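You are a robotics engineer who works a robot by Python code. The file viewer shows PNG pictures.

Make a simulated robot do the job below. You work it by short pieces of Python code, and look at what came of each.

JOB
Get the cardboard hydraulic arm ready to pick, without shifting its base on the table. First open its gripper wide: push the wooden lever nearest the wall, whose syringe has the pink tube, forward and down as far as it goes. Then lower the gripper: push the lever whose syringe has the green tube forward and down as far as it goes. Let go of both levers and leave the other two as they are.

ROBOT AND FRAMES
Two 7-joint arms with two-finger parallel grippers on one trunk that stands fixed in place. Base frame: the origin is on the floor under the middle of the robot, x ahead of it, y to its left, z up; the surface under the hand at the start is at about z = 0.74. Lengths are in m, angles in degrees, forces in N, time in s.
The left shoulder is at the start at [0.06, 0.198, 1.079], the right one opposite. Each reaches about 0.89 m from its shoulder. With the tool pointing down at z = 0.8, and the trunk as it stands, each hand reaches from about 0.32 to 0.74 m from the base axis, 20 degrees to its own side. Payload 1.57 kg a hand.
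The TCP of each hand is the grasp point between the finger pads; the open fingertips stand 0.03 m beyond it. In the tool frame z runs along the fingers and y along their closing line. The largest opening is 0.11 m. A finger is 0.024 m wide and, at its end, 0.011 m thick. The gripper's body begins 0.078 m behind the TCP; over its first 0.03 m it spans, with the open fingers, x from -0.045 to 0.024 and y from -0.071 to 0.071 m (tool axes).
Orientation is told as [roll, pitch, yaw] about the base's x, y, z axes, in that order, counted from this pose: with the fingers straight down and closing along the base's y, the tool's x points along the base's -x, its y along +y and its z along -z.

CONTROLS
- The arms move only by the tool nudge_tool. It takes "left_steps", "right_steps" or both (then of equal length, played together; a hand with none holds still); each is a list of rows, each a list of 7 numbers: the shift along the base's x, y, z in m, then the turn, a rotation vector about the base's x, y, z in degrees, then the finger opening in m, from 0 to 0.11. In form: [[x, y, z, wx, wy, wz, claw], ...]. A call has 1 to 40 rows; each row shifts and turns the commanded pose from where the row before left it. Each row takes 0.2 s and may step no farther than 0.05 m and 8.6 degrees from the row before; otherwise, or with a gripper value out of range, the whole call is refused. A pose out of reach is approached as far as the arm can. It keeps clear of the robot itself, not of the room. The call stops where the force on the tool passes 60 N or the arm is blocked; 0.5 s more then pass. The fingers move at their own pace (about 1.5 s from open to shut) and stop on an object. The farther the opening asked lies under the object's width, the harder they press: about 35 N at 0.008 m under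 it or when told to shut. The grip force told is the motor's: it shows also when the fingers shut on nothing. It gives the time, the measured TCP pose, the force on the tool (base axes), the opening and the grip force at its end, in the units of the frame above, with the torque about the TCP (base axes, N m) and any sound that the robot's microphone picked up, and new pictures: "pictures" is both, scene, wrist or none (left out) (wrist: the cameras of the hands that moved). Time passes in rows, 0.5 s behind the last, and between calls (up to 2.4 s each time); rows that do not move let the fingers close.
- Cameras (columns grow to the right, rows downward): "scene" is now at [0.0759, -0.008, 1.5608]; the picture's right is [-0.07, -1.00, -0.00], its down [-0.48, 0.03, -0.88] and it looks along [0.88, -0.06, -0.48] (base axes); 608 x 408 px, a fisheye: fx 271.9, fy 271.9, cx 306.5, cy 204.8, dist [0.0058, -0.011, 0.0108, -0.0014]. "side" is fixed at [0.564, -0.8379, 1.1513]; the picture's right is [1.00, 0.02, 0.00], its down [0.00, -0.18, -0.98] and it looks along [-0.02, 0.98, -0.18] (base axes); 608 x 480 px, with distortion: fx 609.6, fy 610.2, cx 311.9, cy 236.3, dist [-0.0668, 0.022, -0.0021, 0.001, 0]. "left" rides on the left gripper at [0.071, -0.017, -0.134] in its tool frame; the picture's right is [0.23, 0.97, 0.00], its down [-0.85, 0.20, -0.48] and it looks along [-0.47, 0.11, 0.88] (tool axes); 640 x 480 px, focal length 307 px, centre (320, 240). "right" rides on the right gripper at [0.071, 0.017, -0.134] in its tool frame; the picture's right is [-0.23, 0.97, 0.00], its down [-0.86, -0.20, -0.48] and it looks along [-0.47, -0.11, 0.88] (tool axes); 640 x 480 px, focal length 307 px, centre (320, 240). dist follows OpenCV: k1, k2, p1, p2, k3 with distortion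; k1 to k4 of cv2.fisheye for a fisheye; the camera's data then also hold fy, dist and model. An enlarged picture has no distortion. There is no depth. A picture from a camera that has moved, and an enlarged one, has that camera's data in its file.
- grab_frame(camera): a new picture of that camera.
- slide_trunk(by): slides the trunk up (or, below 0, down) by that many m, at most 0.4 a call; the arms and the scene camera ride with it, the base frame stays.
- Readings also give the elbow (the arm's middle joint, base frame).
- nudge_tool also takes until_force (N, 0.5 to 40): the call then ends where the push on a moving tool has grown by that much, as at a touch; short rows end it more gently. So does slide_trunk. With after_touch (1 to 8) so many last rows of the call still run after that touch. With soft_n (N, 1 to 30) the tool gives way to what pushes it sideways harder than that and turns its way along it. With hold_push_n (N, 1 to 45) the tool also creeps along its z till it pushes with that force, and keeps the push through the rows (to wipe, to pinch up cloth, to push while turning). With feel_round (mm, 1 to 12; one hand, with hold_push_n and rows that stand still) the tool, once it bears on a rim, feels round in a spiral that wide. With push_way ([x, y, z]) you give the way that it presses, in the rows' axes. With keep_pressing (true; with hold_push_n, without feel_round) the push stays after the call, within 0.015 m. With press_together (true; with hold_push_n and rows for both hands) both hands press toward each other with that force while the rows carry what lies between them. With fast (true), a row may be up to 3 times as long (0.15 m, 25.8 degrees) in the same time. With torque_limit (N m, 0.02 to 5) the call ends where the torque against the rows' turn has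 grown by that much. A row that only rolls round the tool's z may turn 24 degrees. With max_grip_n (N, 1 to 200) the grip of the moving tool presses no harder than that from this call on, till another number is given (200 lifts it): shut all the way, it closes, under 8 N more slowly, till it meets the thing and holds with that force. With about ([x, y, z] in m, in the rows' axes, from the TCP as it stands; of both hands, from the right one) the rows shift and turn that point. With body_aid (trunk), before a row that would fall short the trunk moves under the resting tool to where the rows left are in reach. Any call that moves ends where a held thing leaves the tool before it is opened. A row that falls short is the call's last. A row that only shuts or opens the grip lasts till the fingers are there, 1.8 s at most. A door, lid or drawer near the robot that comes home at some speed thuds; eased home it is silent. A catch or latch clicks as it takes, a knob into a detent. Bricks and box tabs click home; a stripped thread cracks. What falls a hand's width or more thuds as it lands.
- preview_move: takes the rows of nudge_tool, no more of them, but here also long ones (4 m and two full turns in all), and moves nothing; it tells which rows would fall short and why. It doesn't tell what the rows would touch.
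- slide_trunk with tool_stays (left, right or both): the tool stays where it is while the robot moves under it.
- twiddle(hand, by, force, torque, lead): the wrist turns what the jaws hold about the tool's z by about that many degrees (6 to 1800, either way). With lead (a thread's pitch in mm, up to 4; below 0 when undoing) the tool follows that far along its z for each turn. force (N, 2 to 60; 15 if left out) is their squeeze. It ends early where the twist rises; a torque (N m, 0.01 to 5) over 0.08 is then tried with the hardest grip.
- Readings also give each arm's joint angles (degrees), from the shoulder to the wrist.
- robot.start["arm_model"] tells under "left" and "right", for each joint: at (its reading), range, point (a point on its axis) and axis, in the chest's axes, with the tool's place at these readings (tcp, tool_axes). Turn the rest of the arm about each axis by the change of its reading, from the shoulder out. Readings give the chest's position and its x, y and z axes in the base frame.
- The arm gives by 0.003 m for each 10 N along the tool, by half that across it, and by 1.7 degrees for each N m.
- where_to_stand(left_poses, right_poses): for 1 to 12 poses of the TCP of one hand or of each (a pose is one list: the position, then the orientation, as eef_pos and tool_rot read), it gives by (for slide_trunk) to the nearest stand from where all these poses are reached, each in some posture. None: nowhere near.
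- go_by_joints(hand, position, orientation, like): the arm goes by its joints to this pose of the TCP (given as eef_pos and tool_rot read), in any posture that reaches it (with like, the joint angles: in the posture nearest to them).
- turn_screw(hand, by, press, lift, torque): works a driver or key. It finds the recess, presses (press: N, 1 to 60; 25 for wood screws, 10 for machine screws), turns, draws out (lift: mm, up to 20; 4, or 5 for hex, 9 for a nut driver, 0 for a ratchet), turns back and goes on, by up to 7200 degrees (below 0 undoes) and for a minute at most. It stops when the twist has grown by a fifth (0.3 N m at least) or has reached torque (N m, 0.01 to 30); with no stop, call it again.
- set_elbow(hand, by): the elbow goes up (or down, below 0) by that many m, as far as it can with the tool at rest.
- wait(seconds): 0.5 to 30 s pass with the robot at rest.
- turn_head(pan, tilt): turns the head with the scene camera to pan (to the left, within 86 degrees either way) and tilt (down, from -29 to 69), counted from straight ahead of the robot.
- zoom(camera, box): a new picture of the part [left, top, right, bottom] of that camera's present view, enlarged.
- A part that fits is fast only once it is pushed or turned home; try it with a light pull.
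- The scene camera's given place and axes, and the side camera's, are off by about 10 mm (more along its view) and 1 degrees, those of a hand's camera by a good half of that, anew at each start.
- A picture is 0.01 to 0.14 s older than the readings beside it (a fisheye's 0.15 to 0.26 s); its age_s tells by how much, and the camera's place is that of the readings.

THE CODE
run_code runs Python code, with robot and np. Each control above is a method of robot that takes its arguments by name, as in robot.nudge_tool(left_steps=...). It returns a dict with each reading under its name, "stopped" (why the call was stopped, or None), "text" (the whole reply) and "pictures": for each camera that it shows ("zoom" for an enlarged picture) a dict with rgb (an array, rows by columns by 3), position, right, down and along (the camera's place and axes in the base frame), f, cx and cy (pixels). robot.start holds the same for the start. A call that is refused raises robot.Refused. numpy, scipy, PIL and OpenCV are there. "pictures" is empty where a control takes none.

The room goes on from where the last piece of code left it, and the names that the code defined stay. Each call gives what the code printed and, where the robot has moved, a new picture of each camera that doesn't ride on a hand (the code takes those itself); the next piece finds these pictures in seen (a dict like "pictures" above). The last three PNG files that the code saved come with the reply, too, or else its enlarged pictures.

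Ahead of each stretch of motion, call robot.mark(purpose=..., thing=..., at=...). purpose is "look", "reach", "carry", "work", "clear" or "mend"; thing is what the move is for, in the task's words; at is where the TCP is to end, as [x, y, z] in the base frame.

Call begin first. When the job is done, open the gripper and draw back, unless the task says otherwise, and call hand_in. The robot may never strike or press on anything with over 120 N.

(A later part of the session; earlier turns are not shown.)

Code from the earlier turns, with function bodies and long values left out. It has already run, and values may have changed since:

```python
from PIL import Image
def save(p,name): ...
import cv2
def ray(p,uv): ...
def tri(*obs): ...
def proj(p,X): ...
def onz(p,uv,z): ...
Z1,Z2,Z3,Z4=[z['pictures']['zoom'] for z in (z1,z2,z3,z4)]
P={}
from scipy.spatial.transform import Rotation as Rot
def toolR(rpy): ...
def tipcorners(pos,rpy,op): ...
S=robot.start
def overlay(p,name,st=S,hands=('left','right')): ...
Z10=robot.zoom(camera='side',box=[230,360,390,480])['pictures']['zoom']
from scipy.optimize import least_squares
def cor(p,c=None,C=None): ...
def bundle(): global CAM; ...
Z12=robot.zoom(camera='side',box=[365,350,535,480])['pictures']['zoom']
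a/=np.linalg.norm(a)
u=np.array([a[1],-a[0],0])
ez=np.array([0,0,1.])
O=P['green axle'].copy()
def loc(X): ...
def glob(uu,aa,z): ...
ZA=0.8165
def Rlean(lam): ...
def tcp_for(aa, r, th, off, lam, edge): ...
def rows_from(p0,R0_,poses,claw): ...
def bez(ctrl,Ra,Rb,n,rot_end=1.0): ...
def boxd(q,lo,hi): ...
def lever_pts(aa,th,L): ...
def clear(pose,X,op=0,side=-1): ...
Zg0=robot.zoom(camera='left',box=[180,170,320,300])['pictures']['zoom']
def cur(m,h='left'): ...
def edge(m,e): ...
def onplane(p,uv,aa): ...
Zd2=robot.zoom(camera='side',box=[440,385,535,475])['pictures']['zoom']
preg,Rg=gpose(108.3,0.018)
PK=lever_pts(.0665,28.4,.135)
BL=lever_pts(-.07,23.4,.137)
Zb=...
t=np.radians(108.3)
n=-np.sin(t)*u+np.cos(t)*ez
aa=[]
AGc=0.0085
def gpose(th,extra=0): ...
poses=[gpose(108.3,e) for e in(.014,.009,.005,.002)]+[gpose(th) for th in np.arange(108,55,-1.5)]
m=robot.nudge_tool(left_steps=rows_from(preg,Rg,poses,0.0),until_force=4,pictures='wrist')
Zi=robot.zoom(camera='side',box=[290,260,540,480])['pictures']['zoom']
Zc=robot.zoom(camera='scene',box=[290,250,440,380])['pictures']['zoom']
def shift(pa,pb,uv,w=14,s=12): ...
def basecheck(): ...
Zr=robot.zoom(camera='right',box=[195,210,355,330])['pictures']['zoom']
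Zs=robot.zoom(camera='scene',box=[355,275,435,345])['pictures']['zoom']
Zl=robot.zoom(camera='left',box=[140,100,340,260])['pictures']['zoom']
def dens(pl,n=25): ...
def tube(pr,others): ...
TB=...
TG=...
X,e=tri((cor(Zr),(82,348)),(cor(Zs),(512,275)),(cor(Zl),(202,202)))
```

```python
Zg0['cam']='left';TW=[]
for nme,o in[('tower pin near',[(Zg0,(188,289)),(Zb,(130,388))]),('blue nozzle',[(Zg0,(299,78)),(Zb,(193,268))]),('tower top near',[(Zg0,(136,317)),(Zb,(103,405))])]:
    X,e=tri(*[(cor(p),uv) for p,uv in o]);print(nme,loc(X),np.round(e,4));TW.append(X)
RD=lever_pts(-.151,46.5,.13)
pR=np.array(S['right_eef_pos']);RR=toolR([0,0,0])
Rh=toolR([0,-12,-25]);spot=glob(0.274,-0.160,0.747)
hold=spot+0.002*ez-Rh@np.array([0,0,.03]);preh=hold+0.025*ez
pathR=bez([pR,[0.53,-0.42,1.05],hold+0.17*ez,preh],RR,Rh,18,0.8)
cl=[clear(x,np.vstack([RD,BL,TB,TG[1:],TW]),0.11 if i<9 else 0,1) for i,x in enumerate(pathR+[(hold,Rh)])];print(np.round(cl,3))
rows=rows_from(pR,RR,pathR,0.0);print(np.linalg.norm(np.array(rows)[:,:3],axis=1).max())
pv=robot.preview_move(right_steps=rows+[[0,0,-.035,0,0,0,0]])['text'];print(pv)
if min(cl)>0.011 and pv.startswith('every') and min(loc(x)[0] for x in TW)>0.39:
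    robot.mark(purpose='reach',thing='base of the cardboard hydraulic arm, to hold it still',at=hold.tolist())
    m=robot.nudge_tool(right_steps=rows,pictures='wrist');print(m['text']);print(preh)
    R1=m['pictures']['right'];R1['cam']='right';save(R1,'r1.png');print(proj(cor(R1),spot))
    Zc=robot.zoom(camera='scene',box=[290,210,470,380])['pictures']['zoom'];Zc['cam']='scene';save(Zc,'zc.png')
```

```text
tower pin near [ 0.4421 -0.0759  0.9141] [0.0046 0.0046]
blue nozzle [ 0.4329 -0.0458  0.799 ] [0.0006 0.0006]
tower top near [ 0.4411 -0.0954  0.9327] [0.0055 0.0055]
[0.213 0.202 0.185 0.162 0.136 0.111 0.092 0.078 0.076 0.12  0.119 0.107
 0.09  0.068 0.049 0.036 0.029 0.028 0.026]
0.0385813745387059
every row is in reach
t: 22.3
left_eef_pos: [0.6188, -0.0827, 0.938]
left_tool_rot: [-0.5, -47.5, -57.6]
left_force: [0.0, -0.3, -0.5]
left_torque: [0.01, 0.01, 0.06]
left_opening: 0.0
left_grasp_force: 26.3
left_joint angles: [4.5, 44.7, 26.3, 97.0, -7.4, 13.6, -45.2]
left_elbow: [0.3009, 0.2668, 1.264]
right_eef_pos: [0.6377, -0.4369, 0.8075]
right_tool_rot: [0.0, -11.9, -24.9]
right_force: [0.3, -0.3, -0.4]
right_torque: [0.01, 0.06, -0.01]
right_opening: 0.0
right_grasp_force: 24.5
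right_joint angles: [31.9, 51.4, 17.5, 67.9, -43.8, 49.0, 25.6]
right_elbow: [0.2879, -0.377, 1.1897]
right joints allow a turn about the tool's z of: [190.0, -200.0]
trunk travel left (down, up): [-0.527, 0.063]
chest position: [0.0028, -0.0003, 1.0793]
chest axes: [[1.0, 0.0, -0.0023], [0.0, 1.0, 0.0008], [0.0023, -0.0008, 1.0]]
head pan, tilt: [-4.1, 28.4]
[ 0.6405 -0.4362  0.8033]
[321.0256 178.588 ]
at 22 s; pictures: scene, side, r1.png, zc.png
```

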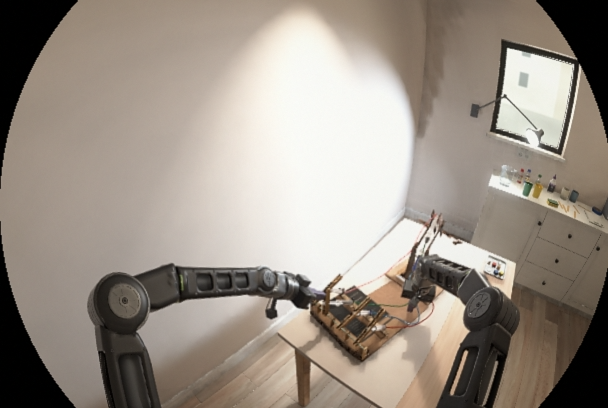

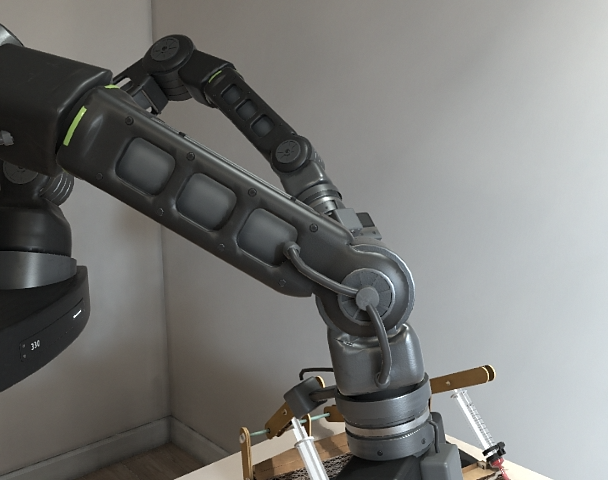

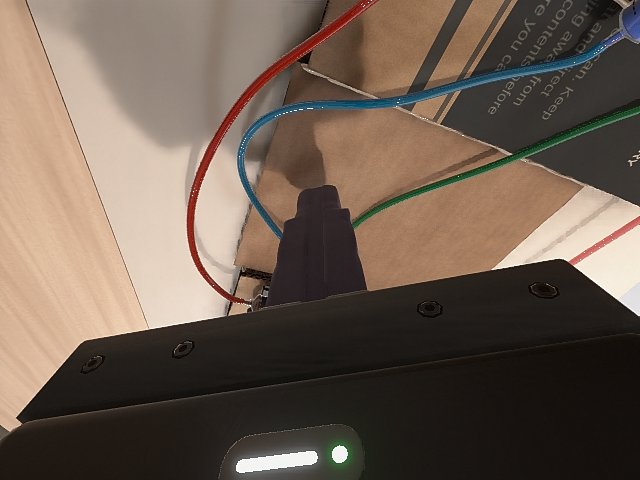

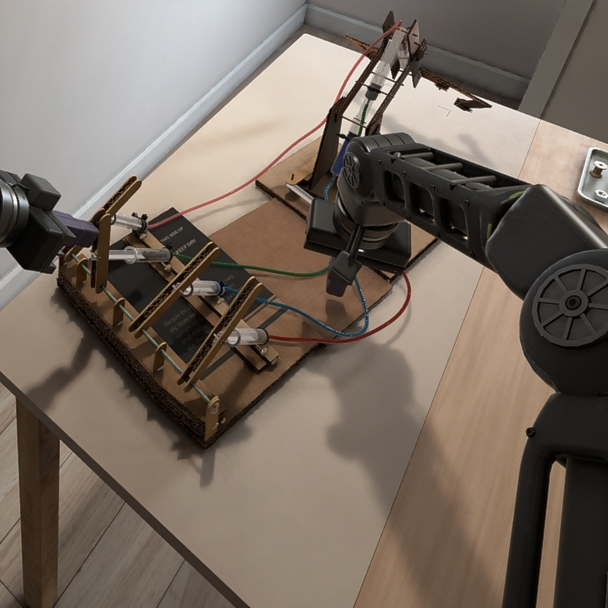

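```python
Zarm0=Zc
robot.mark(purpose='work',thing='base of the cardboard hydraulic arm, to hold it still',at=hold.tolist())
m=robot.nudge_tool(right_steps=[[0,0,-.005,0,0,0,0]]*4+[[0,0,-.0025,0,0,0,0]]*10,until_force=4);print(m['right_eef_pos'],m['right_force'],m['stopped'])
if m['stopped']:
    m=robot.nudge_tool(right_steps=[[0,0,0,0,0,0,0]]*4,hold_push_n=16,keep_pressing=True,push_way=[0,0,-1],pictures='wrist');print(m['text'])
    R2=m['pictures']['right'];save(R2,'r1.png')
Zc=robot.zoom(camera='scene',box=[290,210,470,380])['pictures']['zoom'];Zc['cam']='scene';save(Zc,'zc.png')
basecheck()
```

```text
[0.6389, -0.4357, 0.7797] [-0.7, 0.5, 1.5] stopped in row 9 (right hand): the force on the tool changed by as much as was asked; the commanded pose now lies on the row's line, as far along as the tool got
t: 25.5
left_eef_pos: [0.6184, -0.082, 0.938]
left_tool_rot: [-0.5, -47.5, -57.6]
left_force: [-0.2, 0.7, 0.8]
left_mean force: [0.04, 0.12, 0.05]
left_torque: [0.0, -0.02, -0.04]
left_opening: 0.0
left_grasp_force: 27.1
left_joint angles: [4.5, 44.9, 26.3, 96.7, -7.5, 13.7, -45.2]
left_elbow: [0.3027, 0.2649, 1.2629]
right_eef_pos: [0.6389, -0.4356, 0.7796]
right_tool_rot: [-0.1, -11.9, -24.9]
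right_force: [-4.6, -1.0, 15.3]
right_mean force: [-2.83, -0.43, 11.88]
right_still pressing with: 16
right_torque: [0.0, 0.2, 0.02]
right_opening: 0.0
right_grasp_force: 24.4
right_joint angles: [31.8, 54.6, 16.0, 66.6, -44.3, 46.7, 25.8]
right_elbow: [0.2944, -0.3762, 1.1734]
right joints allow a turn about the tool's z of: [190.0, -200.0]
trunk travel left (down, up): [-0.527, 0.063]
chest position: [-0.0005, 0.0004, 1.0785]
chest axes: [[1.0, -0.0001, -0.001], [0.0001, 1.0, 0.0001], [0.001, -0.0001, 1.0]]
head pan, tilt: [-4.1, 28.4]
Traceback (most recent call last):
  File "code21", line 9, in <module>
    basecheck()
    ~~~~~~~~~^^
  File "code18", line 10, in basecheck
    print('far post',shift(Z4,A4,(320,360)),'stack corner',shift(Z4,A4,(352,405)),'near post',shift(Z10,A10,(50,300)),'red pin',shift(Z10,A10,(203,206)),'blue pin',shift(Z10,A10,(472,214)))
                                                                                                                                                                    ~~~~~^^^^^^^^^^^^^^^^^^^
  File "code18", line 7, in shift
    return np.round([i-s+f(*c[j,i-1:i+2]),j-s+f(*c[j-1:j+2,i]),c.max()],2)
                         ~^^^^^^^^^^^^^^^
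TypeError: shift.<locals>.<lambda>() missing 3 required positional arguments: 'l', 'm_', and 'r_'
at 26 s; pictures: scene, side, r1.png, zc.png
```

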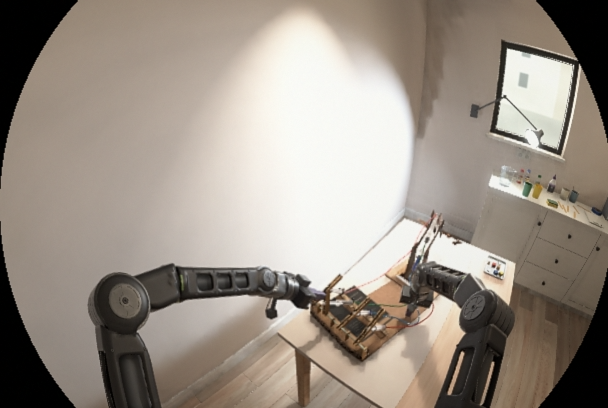

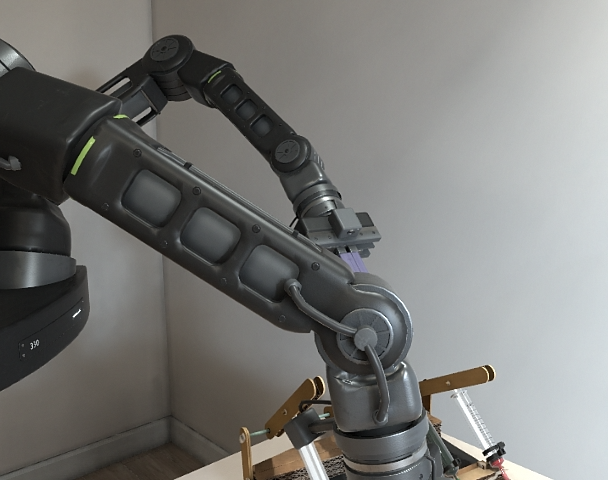

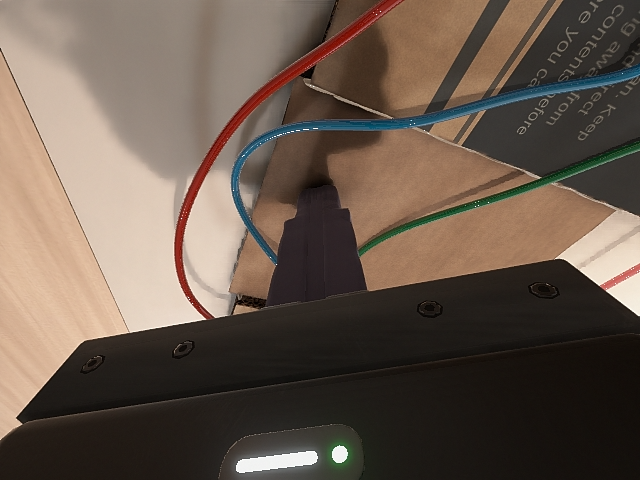

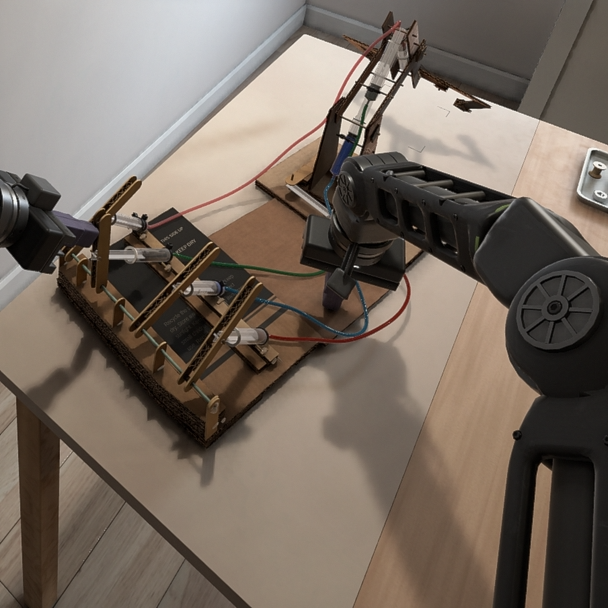

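```python
def basecheck():
    A10=robot.zoom(camera='side',box=[230,360,390,480])['pictures']['zoom'];Ad=robot.zoom(camera='side',box=[440,385,535,475])['pictures']['zoom']
    for k,x,y,uv in[('near post',Z10,A10,(50,300)),('red pin',Z10,A10,(203,206)),('pink tie',Zd2,Ad,(372,350)),('pink fluid',Zd2,Ad,(352,405))]:
        try: print(k,shift(x,y,uv,s=16))
        except Exception as e: print(k,'no match')
basecheck()
O=O+0.002*u
th0=edge(m,-1)[2];print(th0,gpose(th0)[0],m['left_eef_pos'])
ths=np.arange(th0-1.25,57,-1.25)
poses=[gpose(th) for th in ths]
robot.mark(purpose='work',thing='lever whose syringe has the green tube',at=gpose(30)[0].tolist())
m=robot.nudge_tool(left_steps=rows_from(*gpose(th0),poses,0.0),until_force=8,pictures='wrist');print(m['text']);print(edge(m,-1),ths[-1])
save(m['pictures']['left'],'l2.png')
Zc=robot.zoom(camera='scene',box=[290,210,470,380])['pictures']['zoom'];Zc['cam']='scene';save(Zc,'zc.png')
basecheck()
```

```text
near post [2.1  0.78 0.86]
red pin [2.18 1.13 0.59]
pink tie [5.11 2.75 0.97]
pink fluid [4.91 2.82 0.95]
93.08091522125677 [ 0.6207 -0.0805  0.9375] [0.6184, -0.082, 0.938]
t: 31.6
left_eef_pos: [0.6526, -0.1341, 0.9329]
left_tool_rot: [-0.3, -42.9, -57.7]
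left_force: [-0.7, 0.7, 0.5]
left_torque: [-0.02, 0.0, -0.02]
left_opening: 0.0
left_grasp_force: 26.9
left_joint angles: [-9.4, 53.3, 17.2, 79.7, -9.1, 22.5, -37.5]
left_elbow: [0.3204, 0.1997, 1.2446]
right_eef_pos: [0.64, -0.4345, 0.7788]
right_tool_rot: [0.1, -11.9, -25.0]
right_force: [-1.9, 0.4, 16.4]
right_still pressing with: 16
right_torque: [0.01, 0.17, 0.02]
right_opening: 0.0
right_grasp_force: 24.4
right_joint angles: [31.8, 54.7, 16.0, 66.4, -44.2, 46.6, 25.8]
right_elbow: [0.2964, -0.3784, 1.172]
left joints allow a turn about the tool's z of: [170.0, -260.0]
trunk travel left (down, up): [-0.527, 0.063]
chest position: [-0.0002, 0.0002, 1.0783]
chest axes: [[1.0, -0.0003, -0.0011], [0.0003, 1.0, 0.0002], [0.0011, -0.0002, 1.0]]
head pan, tilt: [-4.1, 28.4]
stopped in row 28 (left hand): the force on the tool changed by as much as was asked; the commanded pose now lies on the row's line, as far along as the tool got
(array([0.0464, 0.0071, 0.9191]), np.float64(0.11257950331157716), np.float64(61.099024929367246)) 58.080915221256774
near post [-3.96 12.91  0.66]
red pin no match
pink tie no match
pink fluid [ 13.09 -13.85   0.36]
at 32 s; pictures: scene, side, l2.png, zc.png
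```

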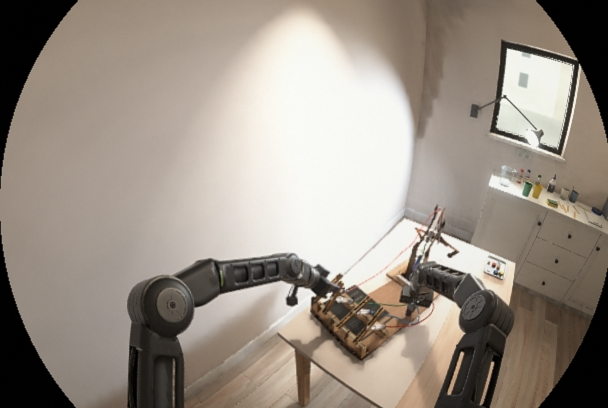

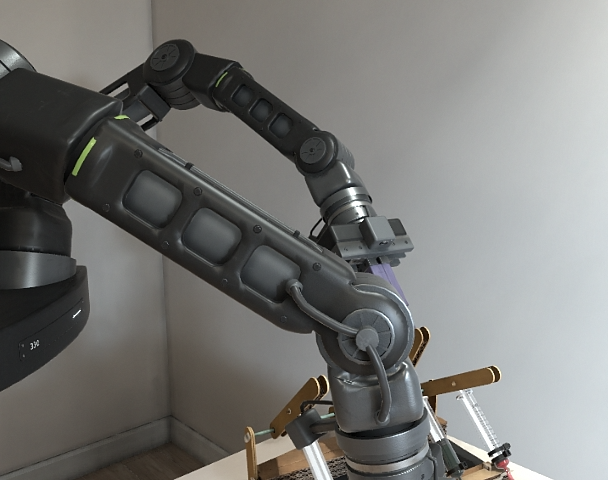

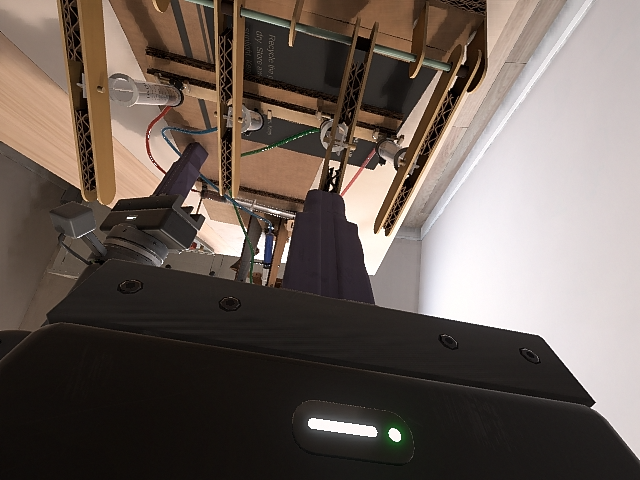

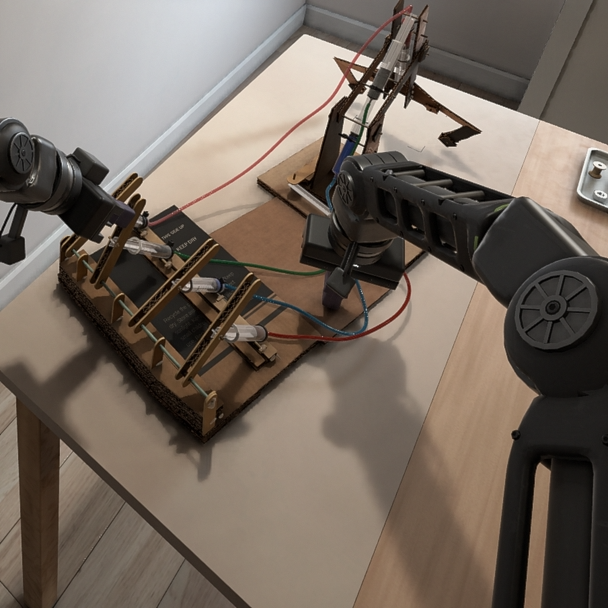

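```python
def Z(cam,box):
    p=robot.zoom(camera=cam,box=box)['pictures']['zoom'];p['cam']=cam;return p
B1=Z('side',[365,320,535,480]);B2=Z('side',[230,360,390,480]);B3=Z('scene',[300,262,380,342])
save(B1,'b1.png');save(B2,'b2.png');save(B3,'b3.png')
```

```text
at 32 s; pictures: b1.png, b2.png, b3.png
```

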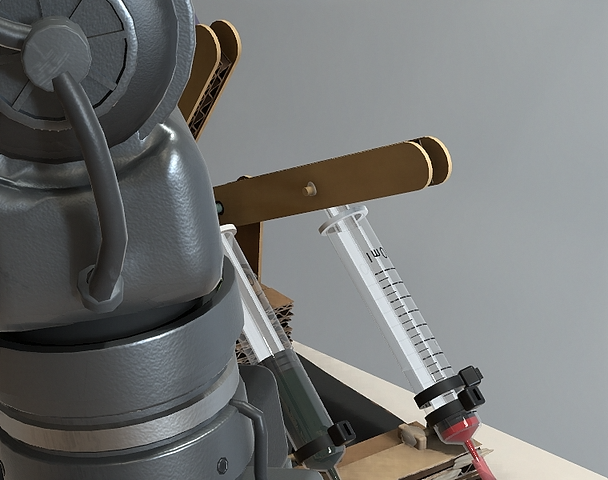

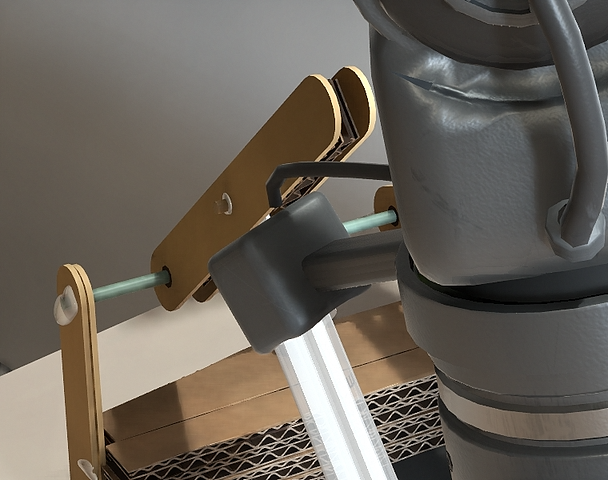

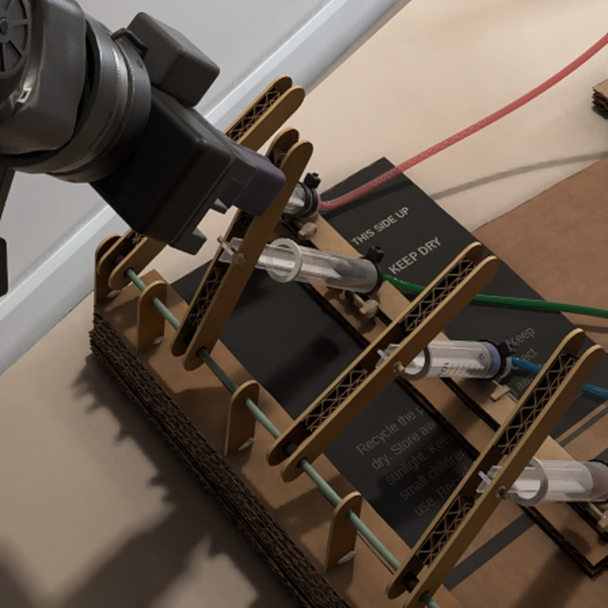

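```python
B4=Z('scene',[290,250,440,380]);save(B4,'b4.png')
P['black corner']=onz(cor(Z3),(380,163),.748);P['arm plate']=onz(cor(Z3),(587,93),.757)
obs=[('axle end',B2,(64,305),Z10,(44,305)),('red axle',B2,(166,277),Z10,(146,277)),('blue axle near',B2,(393,216),Z10,(372,214)),('red pin',B2,(220,206),Z10,(201,208)),
('pink foot',B1,(408,438),Z12,(406,416)),('pink axle',B1,(217,208),Z12,(181,147)),
('pink axle',B3,(129,273),Z3,(125,286)),('green axle',B3,(202,354),Z3,(200,365)),('blue axle near',B3,(303,464),Z3,(304,477)),('blue pin',B3,(400,371),Z3,(402,383)),('red pin',B3,(503,495),Z3,(507,506)),('black corner',B3,(385,156),Z3,(380,163)),('arm plate',B3,(592,87),Z3,(587,93))]
def fitbase(obs):
    c=glob(0.27,-0.16,0)
    def mv(x,X): return c+Rot.from_rotvec([0,0,x[2]]).apply(X-c)+x[0]*u+x[1]*a
    f=lambda x:np.concatenate([proj(cor(p),mv(x,P[k]))-uv-(proj(cor(q),P[k])-uv0) for k,p,uv,q,uv0 in obs])
    s=least_squares(f,[0,0,0]);print('at hold',s.x[:2],'deg',np.degrees(s.x[2]),np.round(s.fun,1))
    for q in[(0,0),(0,-.19),(0,.09),(.25,-.05),(.45,-.05)]:
        X=glob(*q,.75);print(q,loc(mv(s.x,X))-loc(X))
    return s.x,lambda X:mv(s.x,X)
bx,bmv=fitbase(obs)
X,e=tri((cor(B3),(306,143)),(cor(B1),(211,27)));print(loc(X),e,loc(bmv(P['green axle'])))
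```

```text
at hold [0.0032 0.0011] deg -0.8155685444226413 [-0.3 -0.3 -0.1  0.4 -0.2 -0.2  0.4  2.8 -1.  -2.   2.5  1.2 -1.3  1.1
 -1.  -1.3 -0.3  0.1  1.1  1.2  0.2 -0.8 -0.5  0.4  0.2  2.1]
(0, 0) [0.0055 0.005  0.    ]
(0, -0.19) [0.0028 0.005  0.    ]
(0, 0.09) [0.0068 0.005  0.    ]
(0.25, -0.05) [0.0048 0.0014 0.    ]
(0.45, -0.05) [ 0.0048 -0.0014  0.    ]
[0.0641 0.0049 0.9287] [0.0009795622245326342, 0.0009795622245325074] [0.0035 0.005  0.8165]
at 32 s; pictures: b4.png
```

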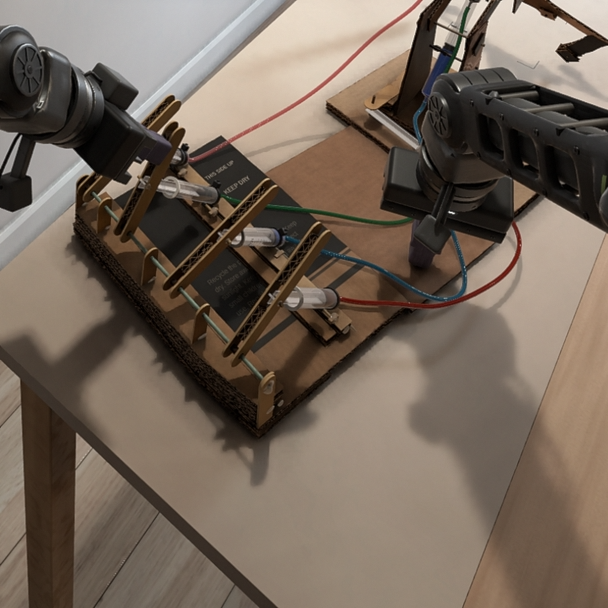

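```python
O_start=P['green axle'].copy();O=bmv(P['green axle']).copy()
q,r0,th0=edge(m,-1);print(q,r0,th0)
rf0=np.sqrt(r0**2-.009**2);a0=q[1];lam0=42.9
def gp2(th,inw,da=0.0008):
    lam=lam0-8*min(1,(th0-th)/28)
    lift=max(0,0.020*np.sin(np.radians(lam-th)))
    return tcp_for(a0+da-0.00005*(th0-th),rf0-inw,th,0.009+lift,lam,-1)
inw=lambda th:min(.0045,(th0-th)*.002)+(th0-th)*.00022
full=[gp2(th,inw(th)) for th in np.linspace(th0-1,18,15)]
print(robot.preview_move(left_steps=rows_from(*gp2(th0,0,0),full,0.0))['text'])
ths=th0-0.7*np.arange(1,17);poses=[gp2(th,inw(th)) for th in ths]
Bref=Z('side',[440,385,535,475]);Bref2=Z('side',[230,360,390,480])
def basecheck():
    A10=Z('side',[230,360,390,480]);Ad=Z('side',[440,385,535,475])
    for k,x,y,uv in[('near post',Bref2,A10,(70,300)),('pink tie',Bref,Ad,(400,355))]:
        try: print(k,shift(x,y,uv,s=30))
        except Exception as e: print(k,'no match')
m=robot.nudge_tool(left_steps=rows_from(*gp2(th0,0,0),poses,0.0),until_force=14,pictures='wrist')
def rep(m):
    F=np.array(m['left_force']);G_=np.array(m['right_force'])
    print(m['t'],m['stopped'],'L',m['left_eef_pos'],np.round([F@u,F@a,F[2]],1),'R',m['right_eef_pos'],np.round([G_@u,G_@a,G_[2]],1),edge(m,-1))
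rep(m);print(ths[-1]);basecheck()
save(m['pictures']['left'],'l2.png');B1=Z('side',[365,320,535,480]);save(B1,'b1.png');save(Z('scene',[290,200,480,380]),'zc.png')
```

```text
[0.0428 0.0021 0.9191] 0.11116689942425904 62.70570975589032
every row is in reach
33.4 stopped in row 6 (left hand): the force on the tool changed by as much as was asked; the commanded pose now lies on the row's line, as far along as the tool got L [0.6522, -0.1343, 0.9303] [-4.7 -0.5  2.9] R [0.64, -0.4345, 0.7788] [-0.2 -2.2 15.7] (array([0.0426, 0.0015, 0.9161]), np.float64(0.10836179752784866), np.float64(62.08762844127478))
51.50570975589032
near post [ 0.04 -0.15  0.99]
pink tie [0.12 0.07 0.99]
at 33 s; pictures: scene, side, l2.png, b1.png, zc.png
```

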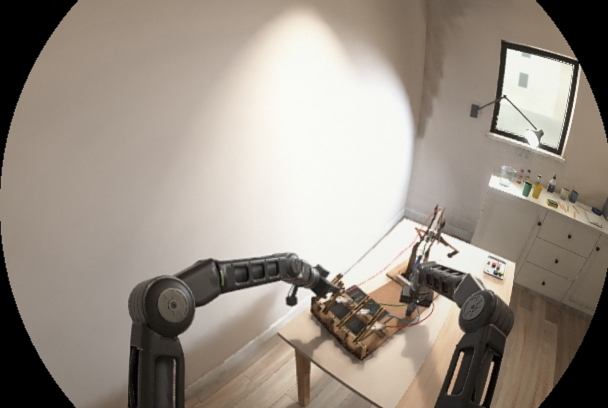

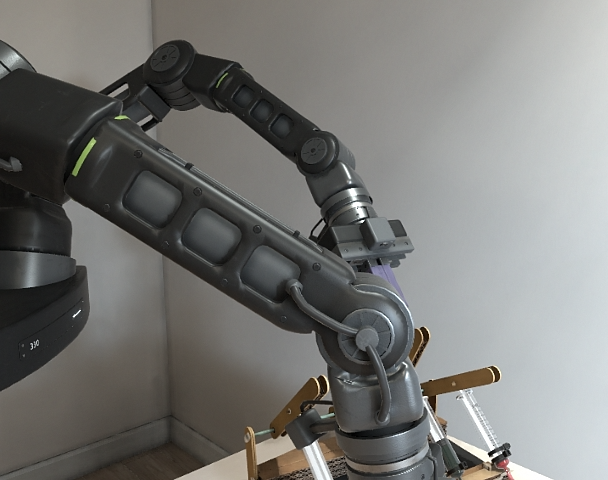

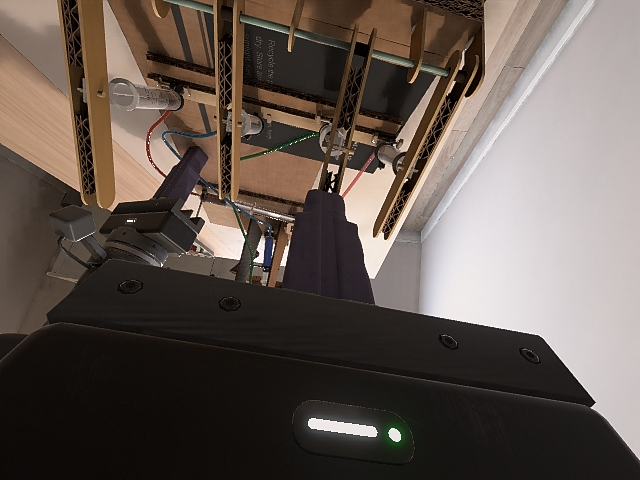

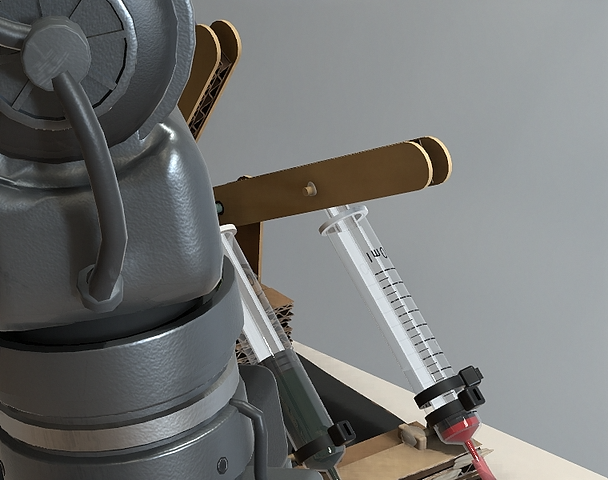

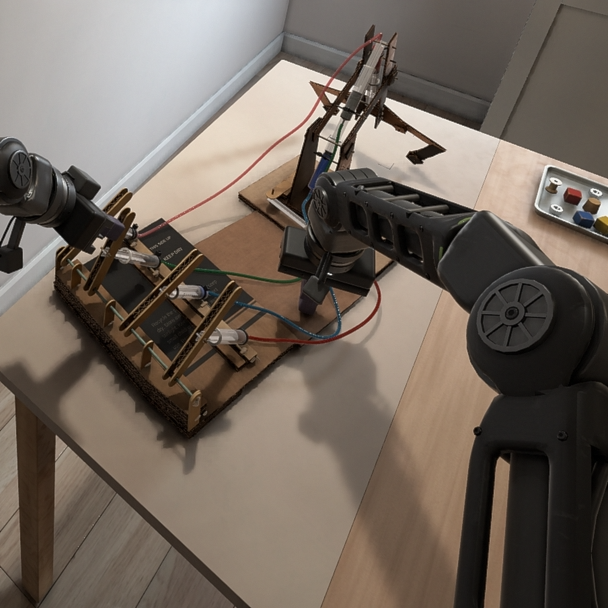

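```python
C1=Z('scene',[395,198,470,273]);save(C1,'c1.png')
C2=Z('left',[130,90,370,290]);save(C2,'c2.png')
C3=Z('scene',[312,268,367,323]);save(C3,'c3.png')
```

```text
at 33 s; pictures: c1.png, c2.png, c3.png
```

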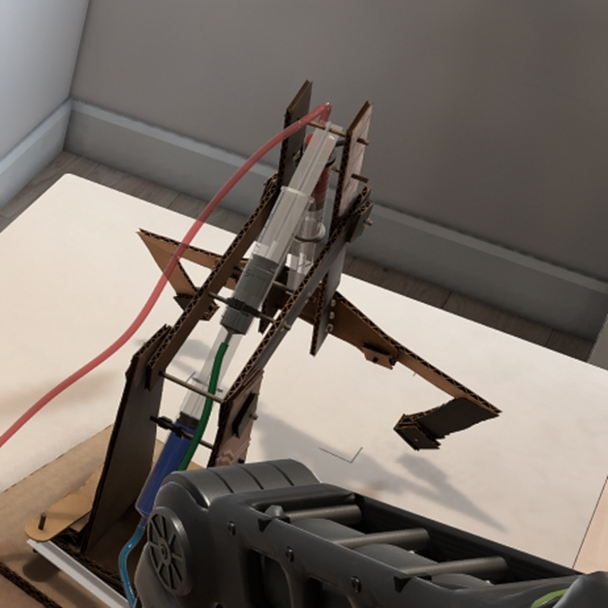

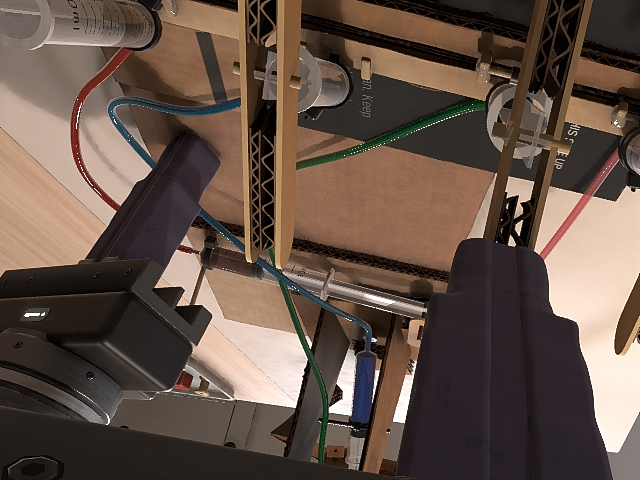

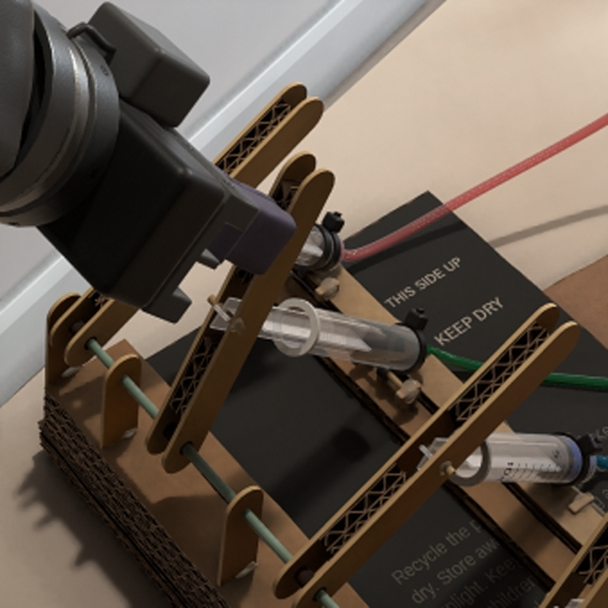

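```python
c=cor(C1)
e1,e2=onz(c,(139,231),.87),onz(c,(501,411),.87);nn=(e1-e2)/np.linalg.norm(e1-e2);print('normal',nn@u,nn@a,np.linalg.norm(e1-e2))
e1,e2=onz(c,(163,374),.92),onz(c,(226,403),.92);n2=(e1-e2)/np.linalg.norm(e1-e2);print('normal2',n2@u,n2@a)
Xn,e=tri((c,(143,520)),(cor(C2),(367,350)));print('blue nozzle',loc(Xn),e)
def onarm(p,uv,off=0):
    o,d_=ray(cor(p),uv);return loc(o+d_*((Xn+off*nn-o)@nn)/(d_@nn))
for k,uv,off in[('shoulder',(195,389),0),('green tie',(243,307),0),('green nozzle',(226,340),0),('seal',(265,260),0),('flange',(294,194),0),('top pin',(327,129),0),('elbow near',(368,222),-.03),('forearm low end',(313,353),-.016),('grip corners mid',(312,318),0),('tips mid',(305,368),0)]: print(k,onarm(C1,uv,off))
print('before: top pin',onarm(Zarm0,(398,31)),'now',onarm(Zc,(410,13)))
Zs_=cv2.resize(np.ascontiguousarray(Zarm0['rgb'][0:200,310:510]),None,fx=3,fy=3,interpolation=cv2.INTER_CUBIC);Image.fromarray(Zs_).save('arm0.png')
C4=Z('scene',[415,202,460,247]);save(C4,'c4.png')
```

```text
normal -0.037465758324896306 0.9992979120127992 0.25351962801424077
normal2 -0.17108345723088017 0.985256540532429
blue nozzle [ 0.4364 -0.0532  0.7956] [0.00046781782753933516, 0.0004678178275397274]
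shoulder [ 0.4564 -0.0524  0.8941]
green tie [ 0.4913 -0.0511  0.9413]
green nozzle [ 0.4808 -0.0515  0.9207]
seal [ 0.503  -0.0507  0.9718]
flange [ 0.5161 -0.0502  1.0148]
top pin [ 0.5353 -0.0494  1.0537]
elbow near [ 0.5606 -0.0785  0.9925]
forearm low end [ 0.584  -0.0636  0.8704]
grip corners mid [ 0.6094 -0.0467  0.8775]
tips mid [ 0.6266 -0.046   0.8259]
before: top pin [ 0.5051 -0.0506  1.0386] now [ 0.5298 -0.0497  1.0606]
at 33 s; pictures: arm0.png, c4.png
```

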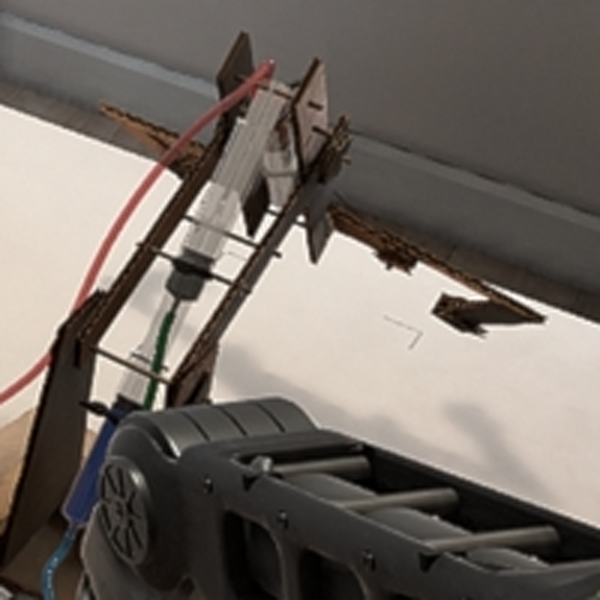

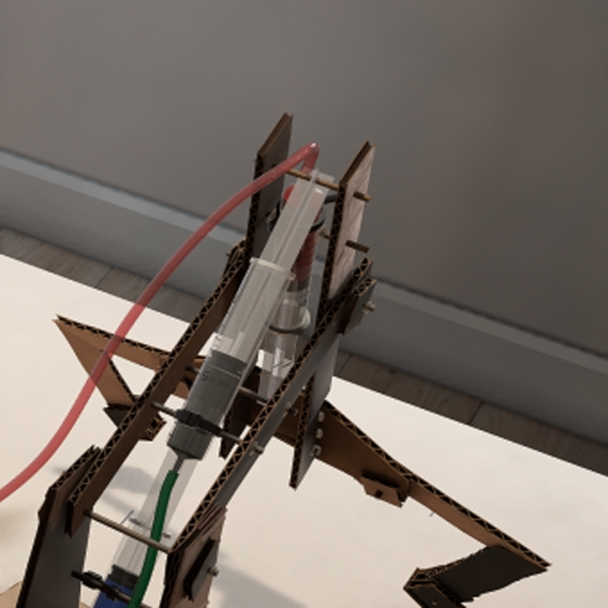

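```python
print('marks on table',loc(onz(c,(355,461),.74)),loc(onz(c,(187,378),.74)))
d2=np.sin(np.radians(15))*u-np.cos(np.radians(15))*ez
m=robot.nudge_tool(left_steps=[[*map(float,d2*0.0014),0,0,0,0.0]]*4,until_force=15);rep(m)
F=np.array(m['left_force']);t=np.radians(61.6);print('normal',-np.sin(t)*(F@u)+np.cos(t)*F[2],'radial',np.cos(t)*(F@u)+np.sin(t)*F[2])
basecheck()
B1b=Z('side',[365,320,535,480]);save(B1b,'b1.png');print('green tip',shift(B1,B1b,(224,36)),'seal',shift(B1,B1b,(276,355),w=9))
C1b=Z('scene',[395,198,470,273]);save(C1b,'c1.png');print('gripper',shift(C1,C1b,(420,430)),'table corner',shift(C1,C1b,(68,176)))
```

```text
marks on table [ 0.675  -0.0799  0.74  ] [0.6602 0.045  0.74  ]
34.4 None L [0.6522, -0.1343, 0.93] [-8. -1. 11.] R [0.6399, -0.4345, 0.7788] [ 2.3 -2.  15.2] (array([0.0427, 0.0015, 0.9161]), np.float64(0.1083671781015401), np.float64(62.01888875943808))
normal 12.234898136155401 radial 5.889609112935238
near post [ 0.07 -0.21  0.99]
pink tie [0.14 0.07 0.99]
green tip [ 0.04 -0.    1.  ] seal [-0.   -0.02  1.  ]
gripper [0.21 0.99 0.96] table corner [0.59 1.01 1.  ]
at 34 s; pictures: scene, side, b1.png, c1.png
```

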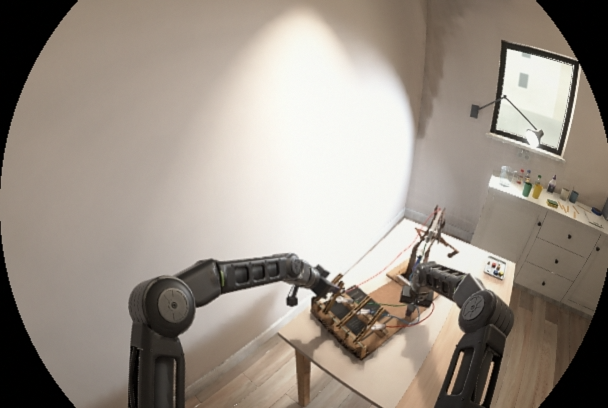

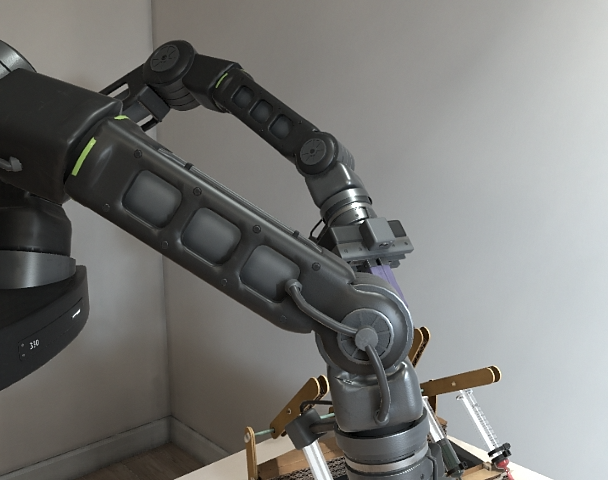

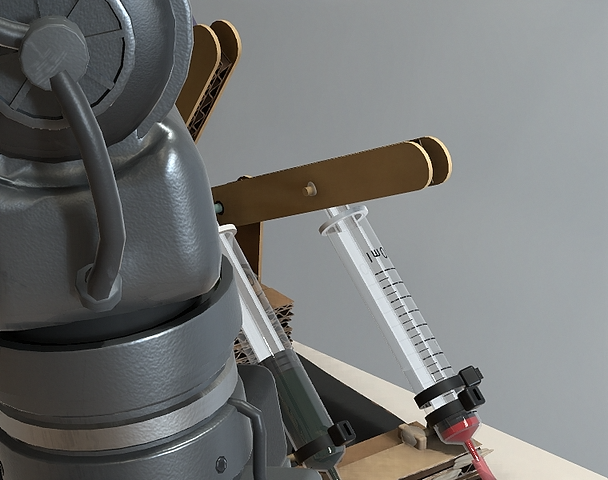

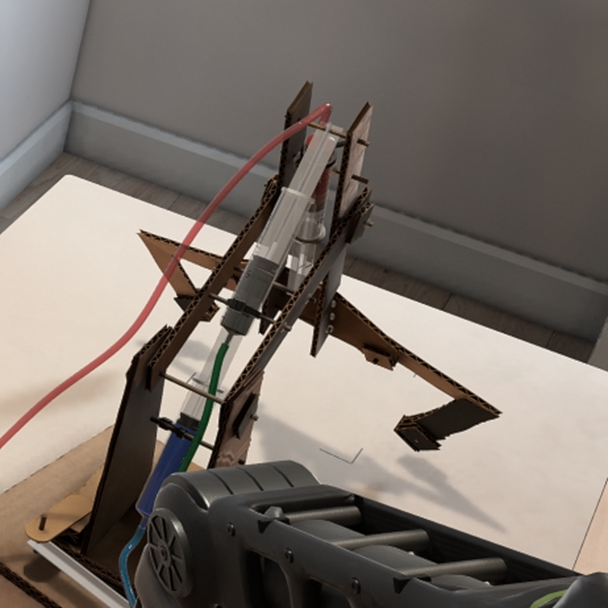

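```python
pl,Rl=cur(m);pr,Rr=cur(m,'right')
endL=pl-0.12*u+0.11*ez
pathL=bez([pl,pl-0.04*u+0.035*ez,endL],Rl,Rlean(30),10)
clawL=[0,0,0,0]+[.11]*6
endR=np.array([0.55,-0.42,1.01])
pathR=bez([pr,pr+[-.005,0,0.13],endR],Rr,toolR([0,-5,-20]),12)
clawR=[0]*5+[.11]*7
G=lever_pts(0.005,61.6,.128)
print(np.round([clear(x,np.vstack([G,PK,BL]),o) for x,o in zip(pathL,clawL)],3),np.round([clear(x,np.vstack([RD,BL,TB,TG[1:],TW]),o,1) for x,o in zip(pathR,clawR)],3))
robot.mark(purpose='clear',thing='lever whose syringe has the green tube',at=endL.tolist())
m=robot.nudge_tool(left_steps=rows_from(pl,Rl,pathL,clawL));rep(m)
robot.mark(purpose='clear',thing='base of the cardboard hydraulic arm',at=endR.tolist())
m=robot.nudge_tool(right_steps=rows_from(pr,Rr,pathR,clawR));print(m['text'])
basecheck()
F1=Z('side',[220,280,520,480]);save(F1,'f1.png');F2=Z('scene',[290,195,480,380]);save(F2,'f2.png')
F3=Z('side',[365,320,535,480]);save(F3,'f3.png');print('green tip',shift(B1,F3,(226,36),w=12),'pink tip',shift(B1,F3,(436,160)))
print('red tip',shift(Z2,F1,(195,268)),'red pin',shift(Z2,F1,(128,324)),'blue pin',shift(Z2,F1,(272,328)),'blue axle',shift(Z2,F1,(216,328)))
```

```text
[0.004 0.012 0.025 0.044 0.066 0.09  0.115 0.137 0.153 0.159] [0.025 0.025 0.036 0.057 0.081 0.089 0.095 0.088 0.087 0.09  0.095 0.097]
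37.5 None L [0.5887, -0.0354, 1.0321] [-0.1  0.1 -0.7] R [0.64, -0.4345, 0.7788] [-1.  -1.5 17.2] (array([-0.0787,  0.0003,  1.0119]), np.float64(0.21067032817272807), np.float64(109.50187683658625))
t: 40.5
left_eef_pos: [0.5893, -0.0363, 1.0334]
left_tool_rot: [0.1, -29.5, -58.1]
left_force: [-0.4, 0.0, 0.1]
left_torque: [-0.01, 0.01, -0.03]
left_opening: 0.1097
left_grasp_force: 0.0
left_joint angles: [-11.7, 31.5, 12.9, 88.6, -10.4, 44.7, -32.6]
left_elbow: [0.2435, 0.2387, 1.3228]
right_eef_pos: [0.5483, -0.4209, 1.0037]
right_tool_rot: [0.2, -4.8, -20.1]
right_force: [0.1, -0.2, -0.3]
right_torque: [0.02, -0.02, 0.02]
right_opening: 0.11
right_grasp_force: 0.1
right_joint angles: [35.1, 24.4, 24.5, 79.8, -31.6, 70.2, 14.7]
right_elbow: [0.1982, -0.3643, 1.3039]
right joints allow a turn about the tool's z of: [170.0, -190.0]
trunk travel left (down, up): [-0.527, 0.063]
chest position: [0.0022, -0.0016, 1.0784]
chest axes: [[1.0, 0.0, -0.0019], [0.0, 1.0, 0.0009], [0.0019, -0.0009, 1.0]]
head pan, tilt: [-4.1, 28.4]
near post [ 0.06 -0.28  0.87]
pink tie [0.18 0.07 0.98]
green tip [-0.06  0.16  0.98] pink tip [ 0.05 -0.08  0.99]
red tip [ 9.21 -2.29  0.95] red pin [10.32 -0.67  0.44] blue pin [10.88 -0.04  0.96] blue axle [11.46  0.53  0.94]
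at 40 s; pictures: scene, side, f1.png, f2.png, f3.png
```

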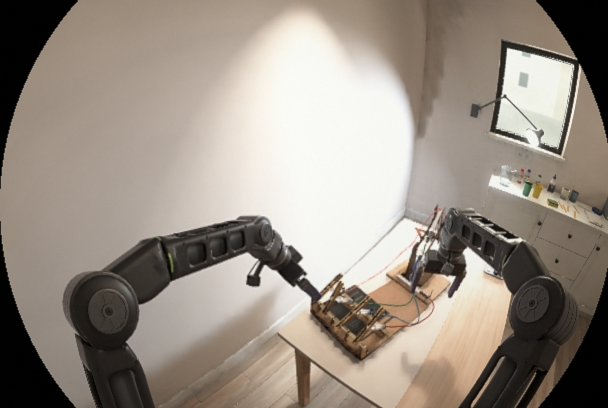

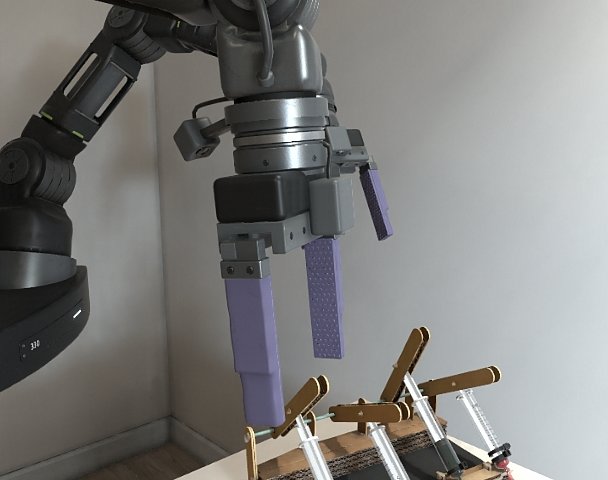

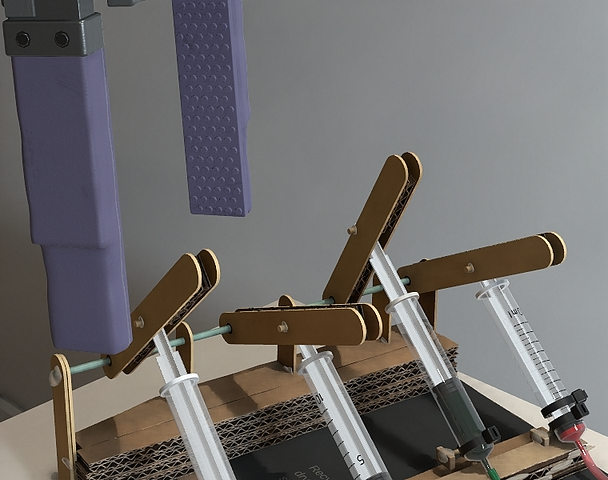

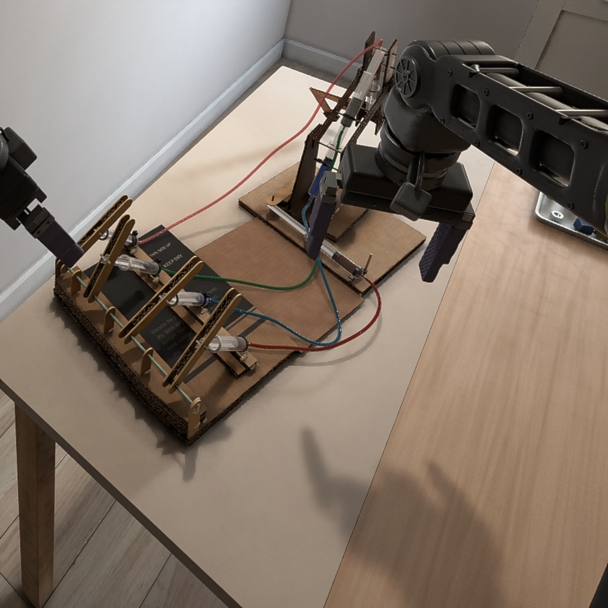

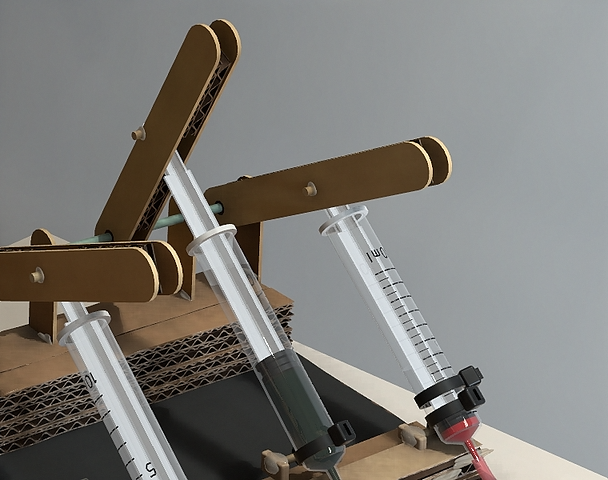

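Request:
hand_in()

```text
Handed in.
```

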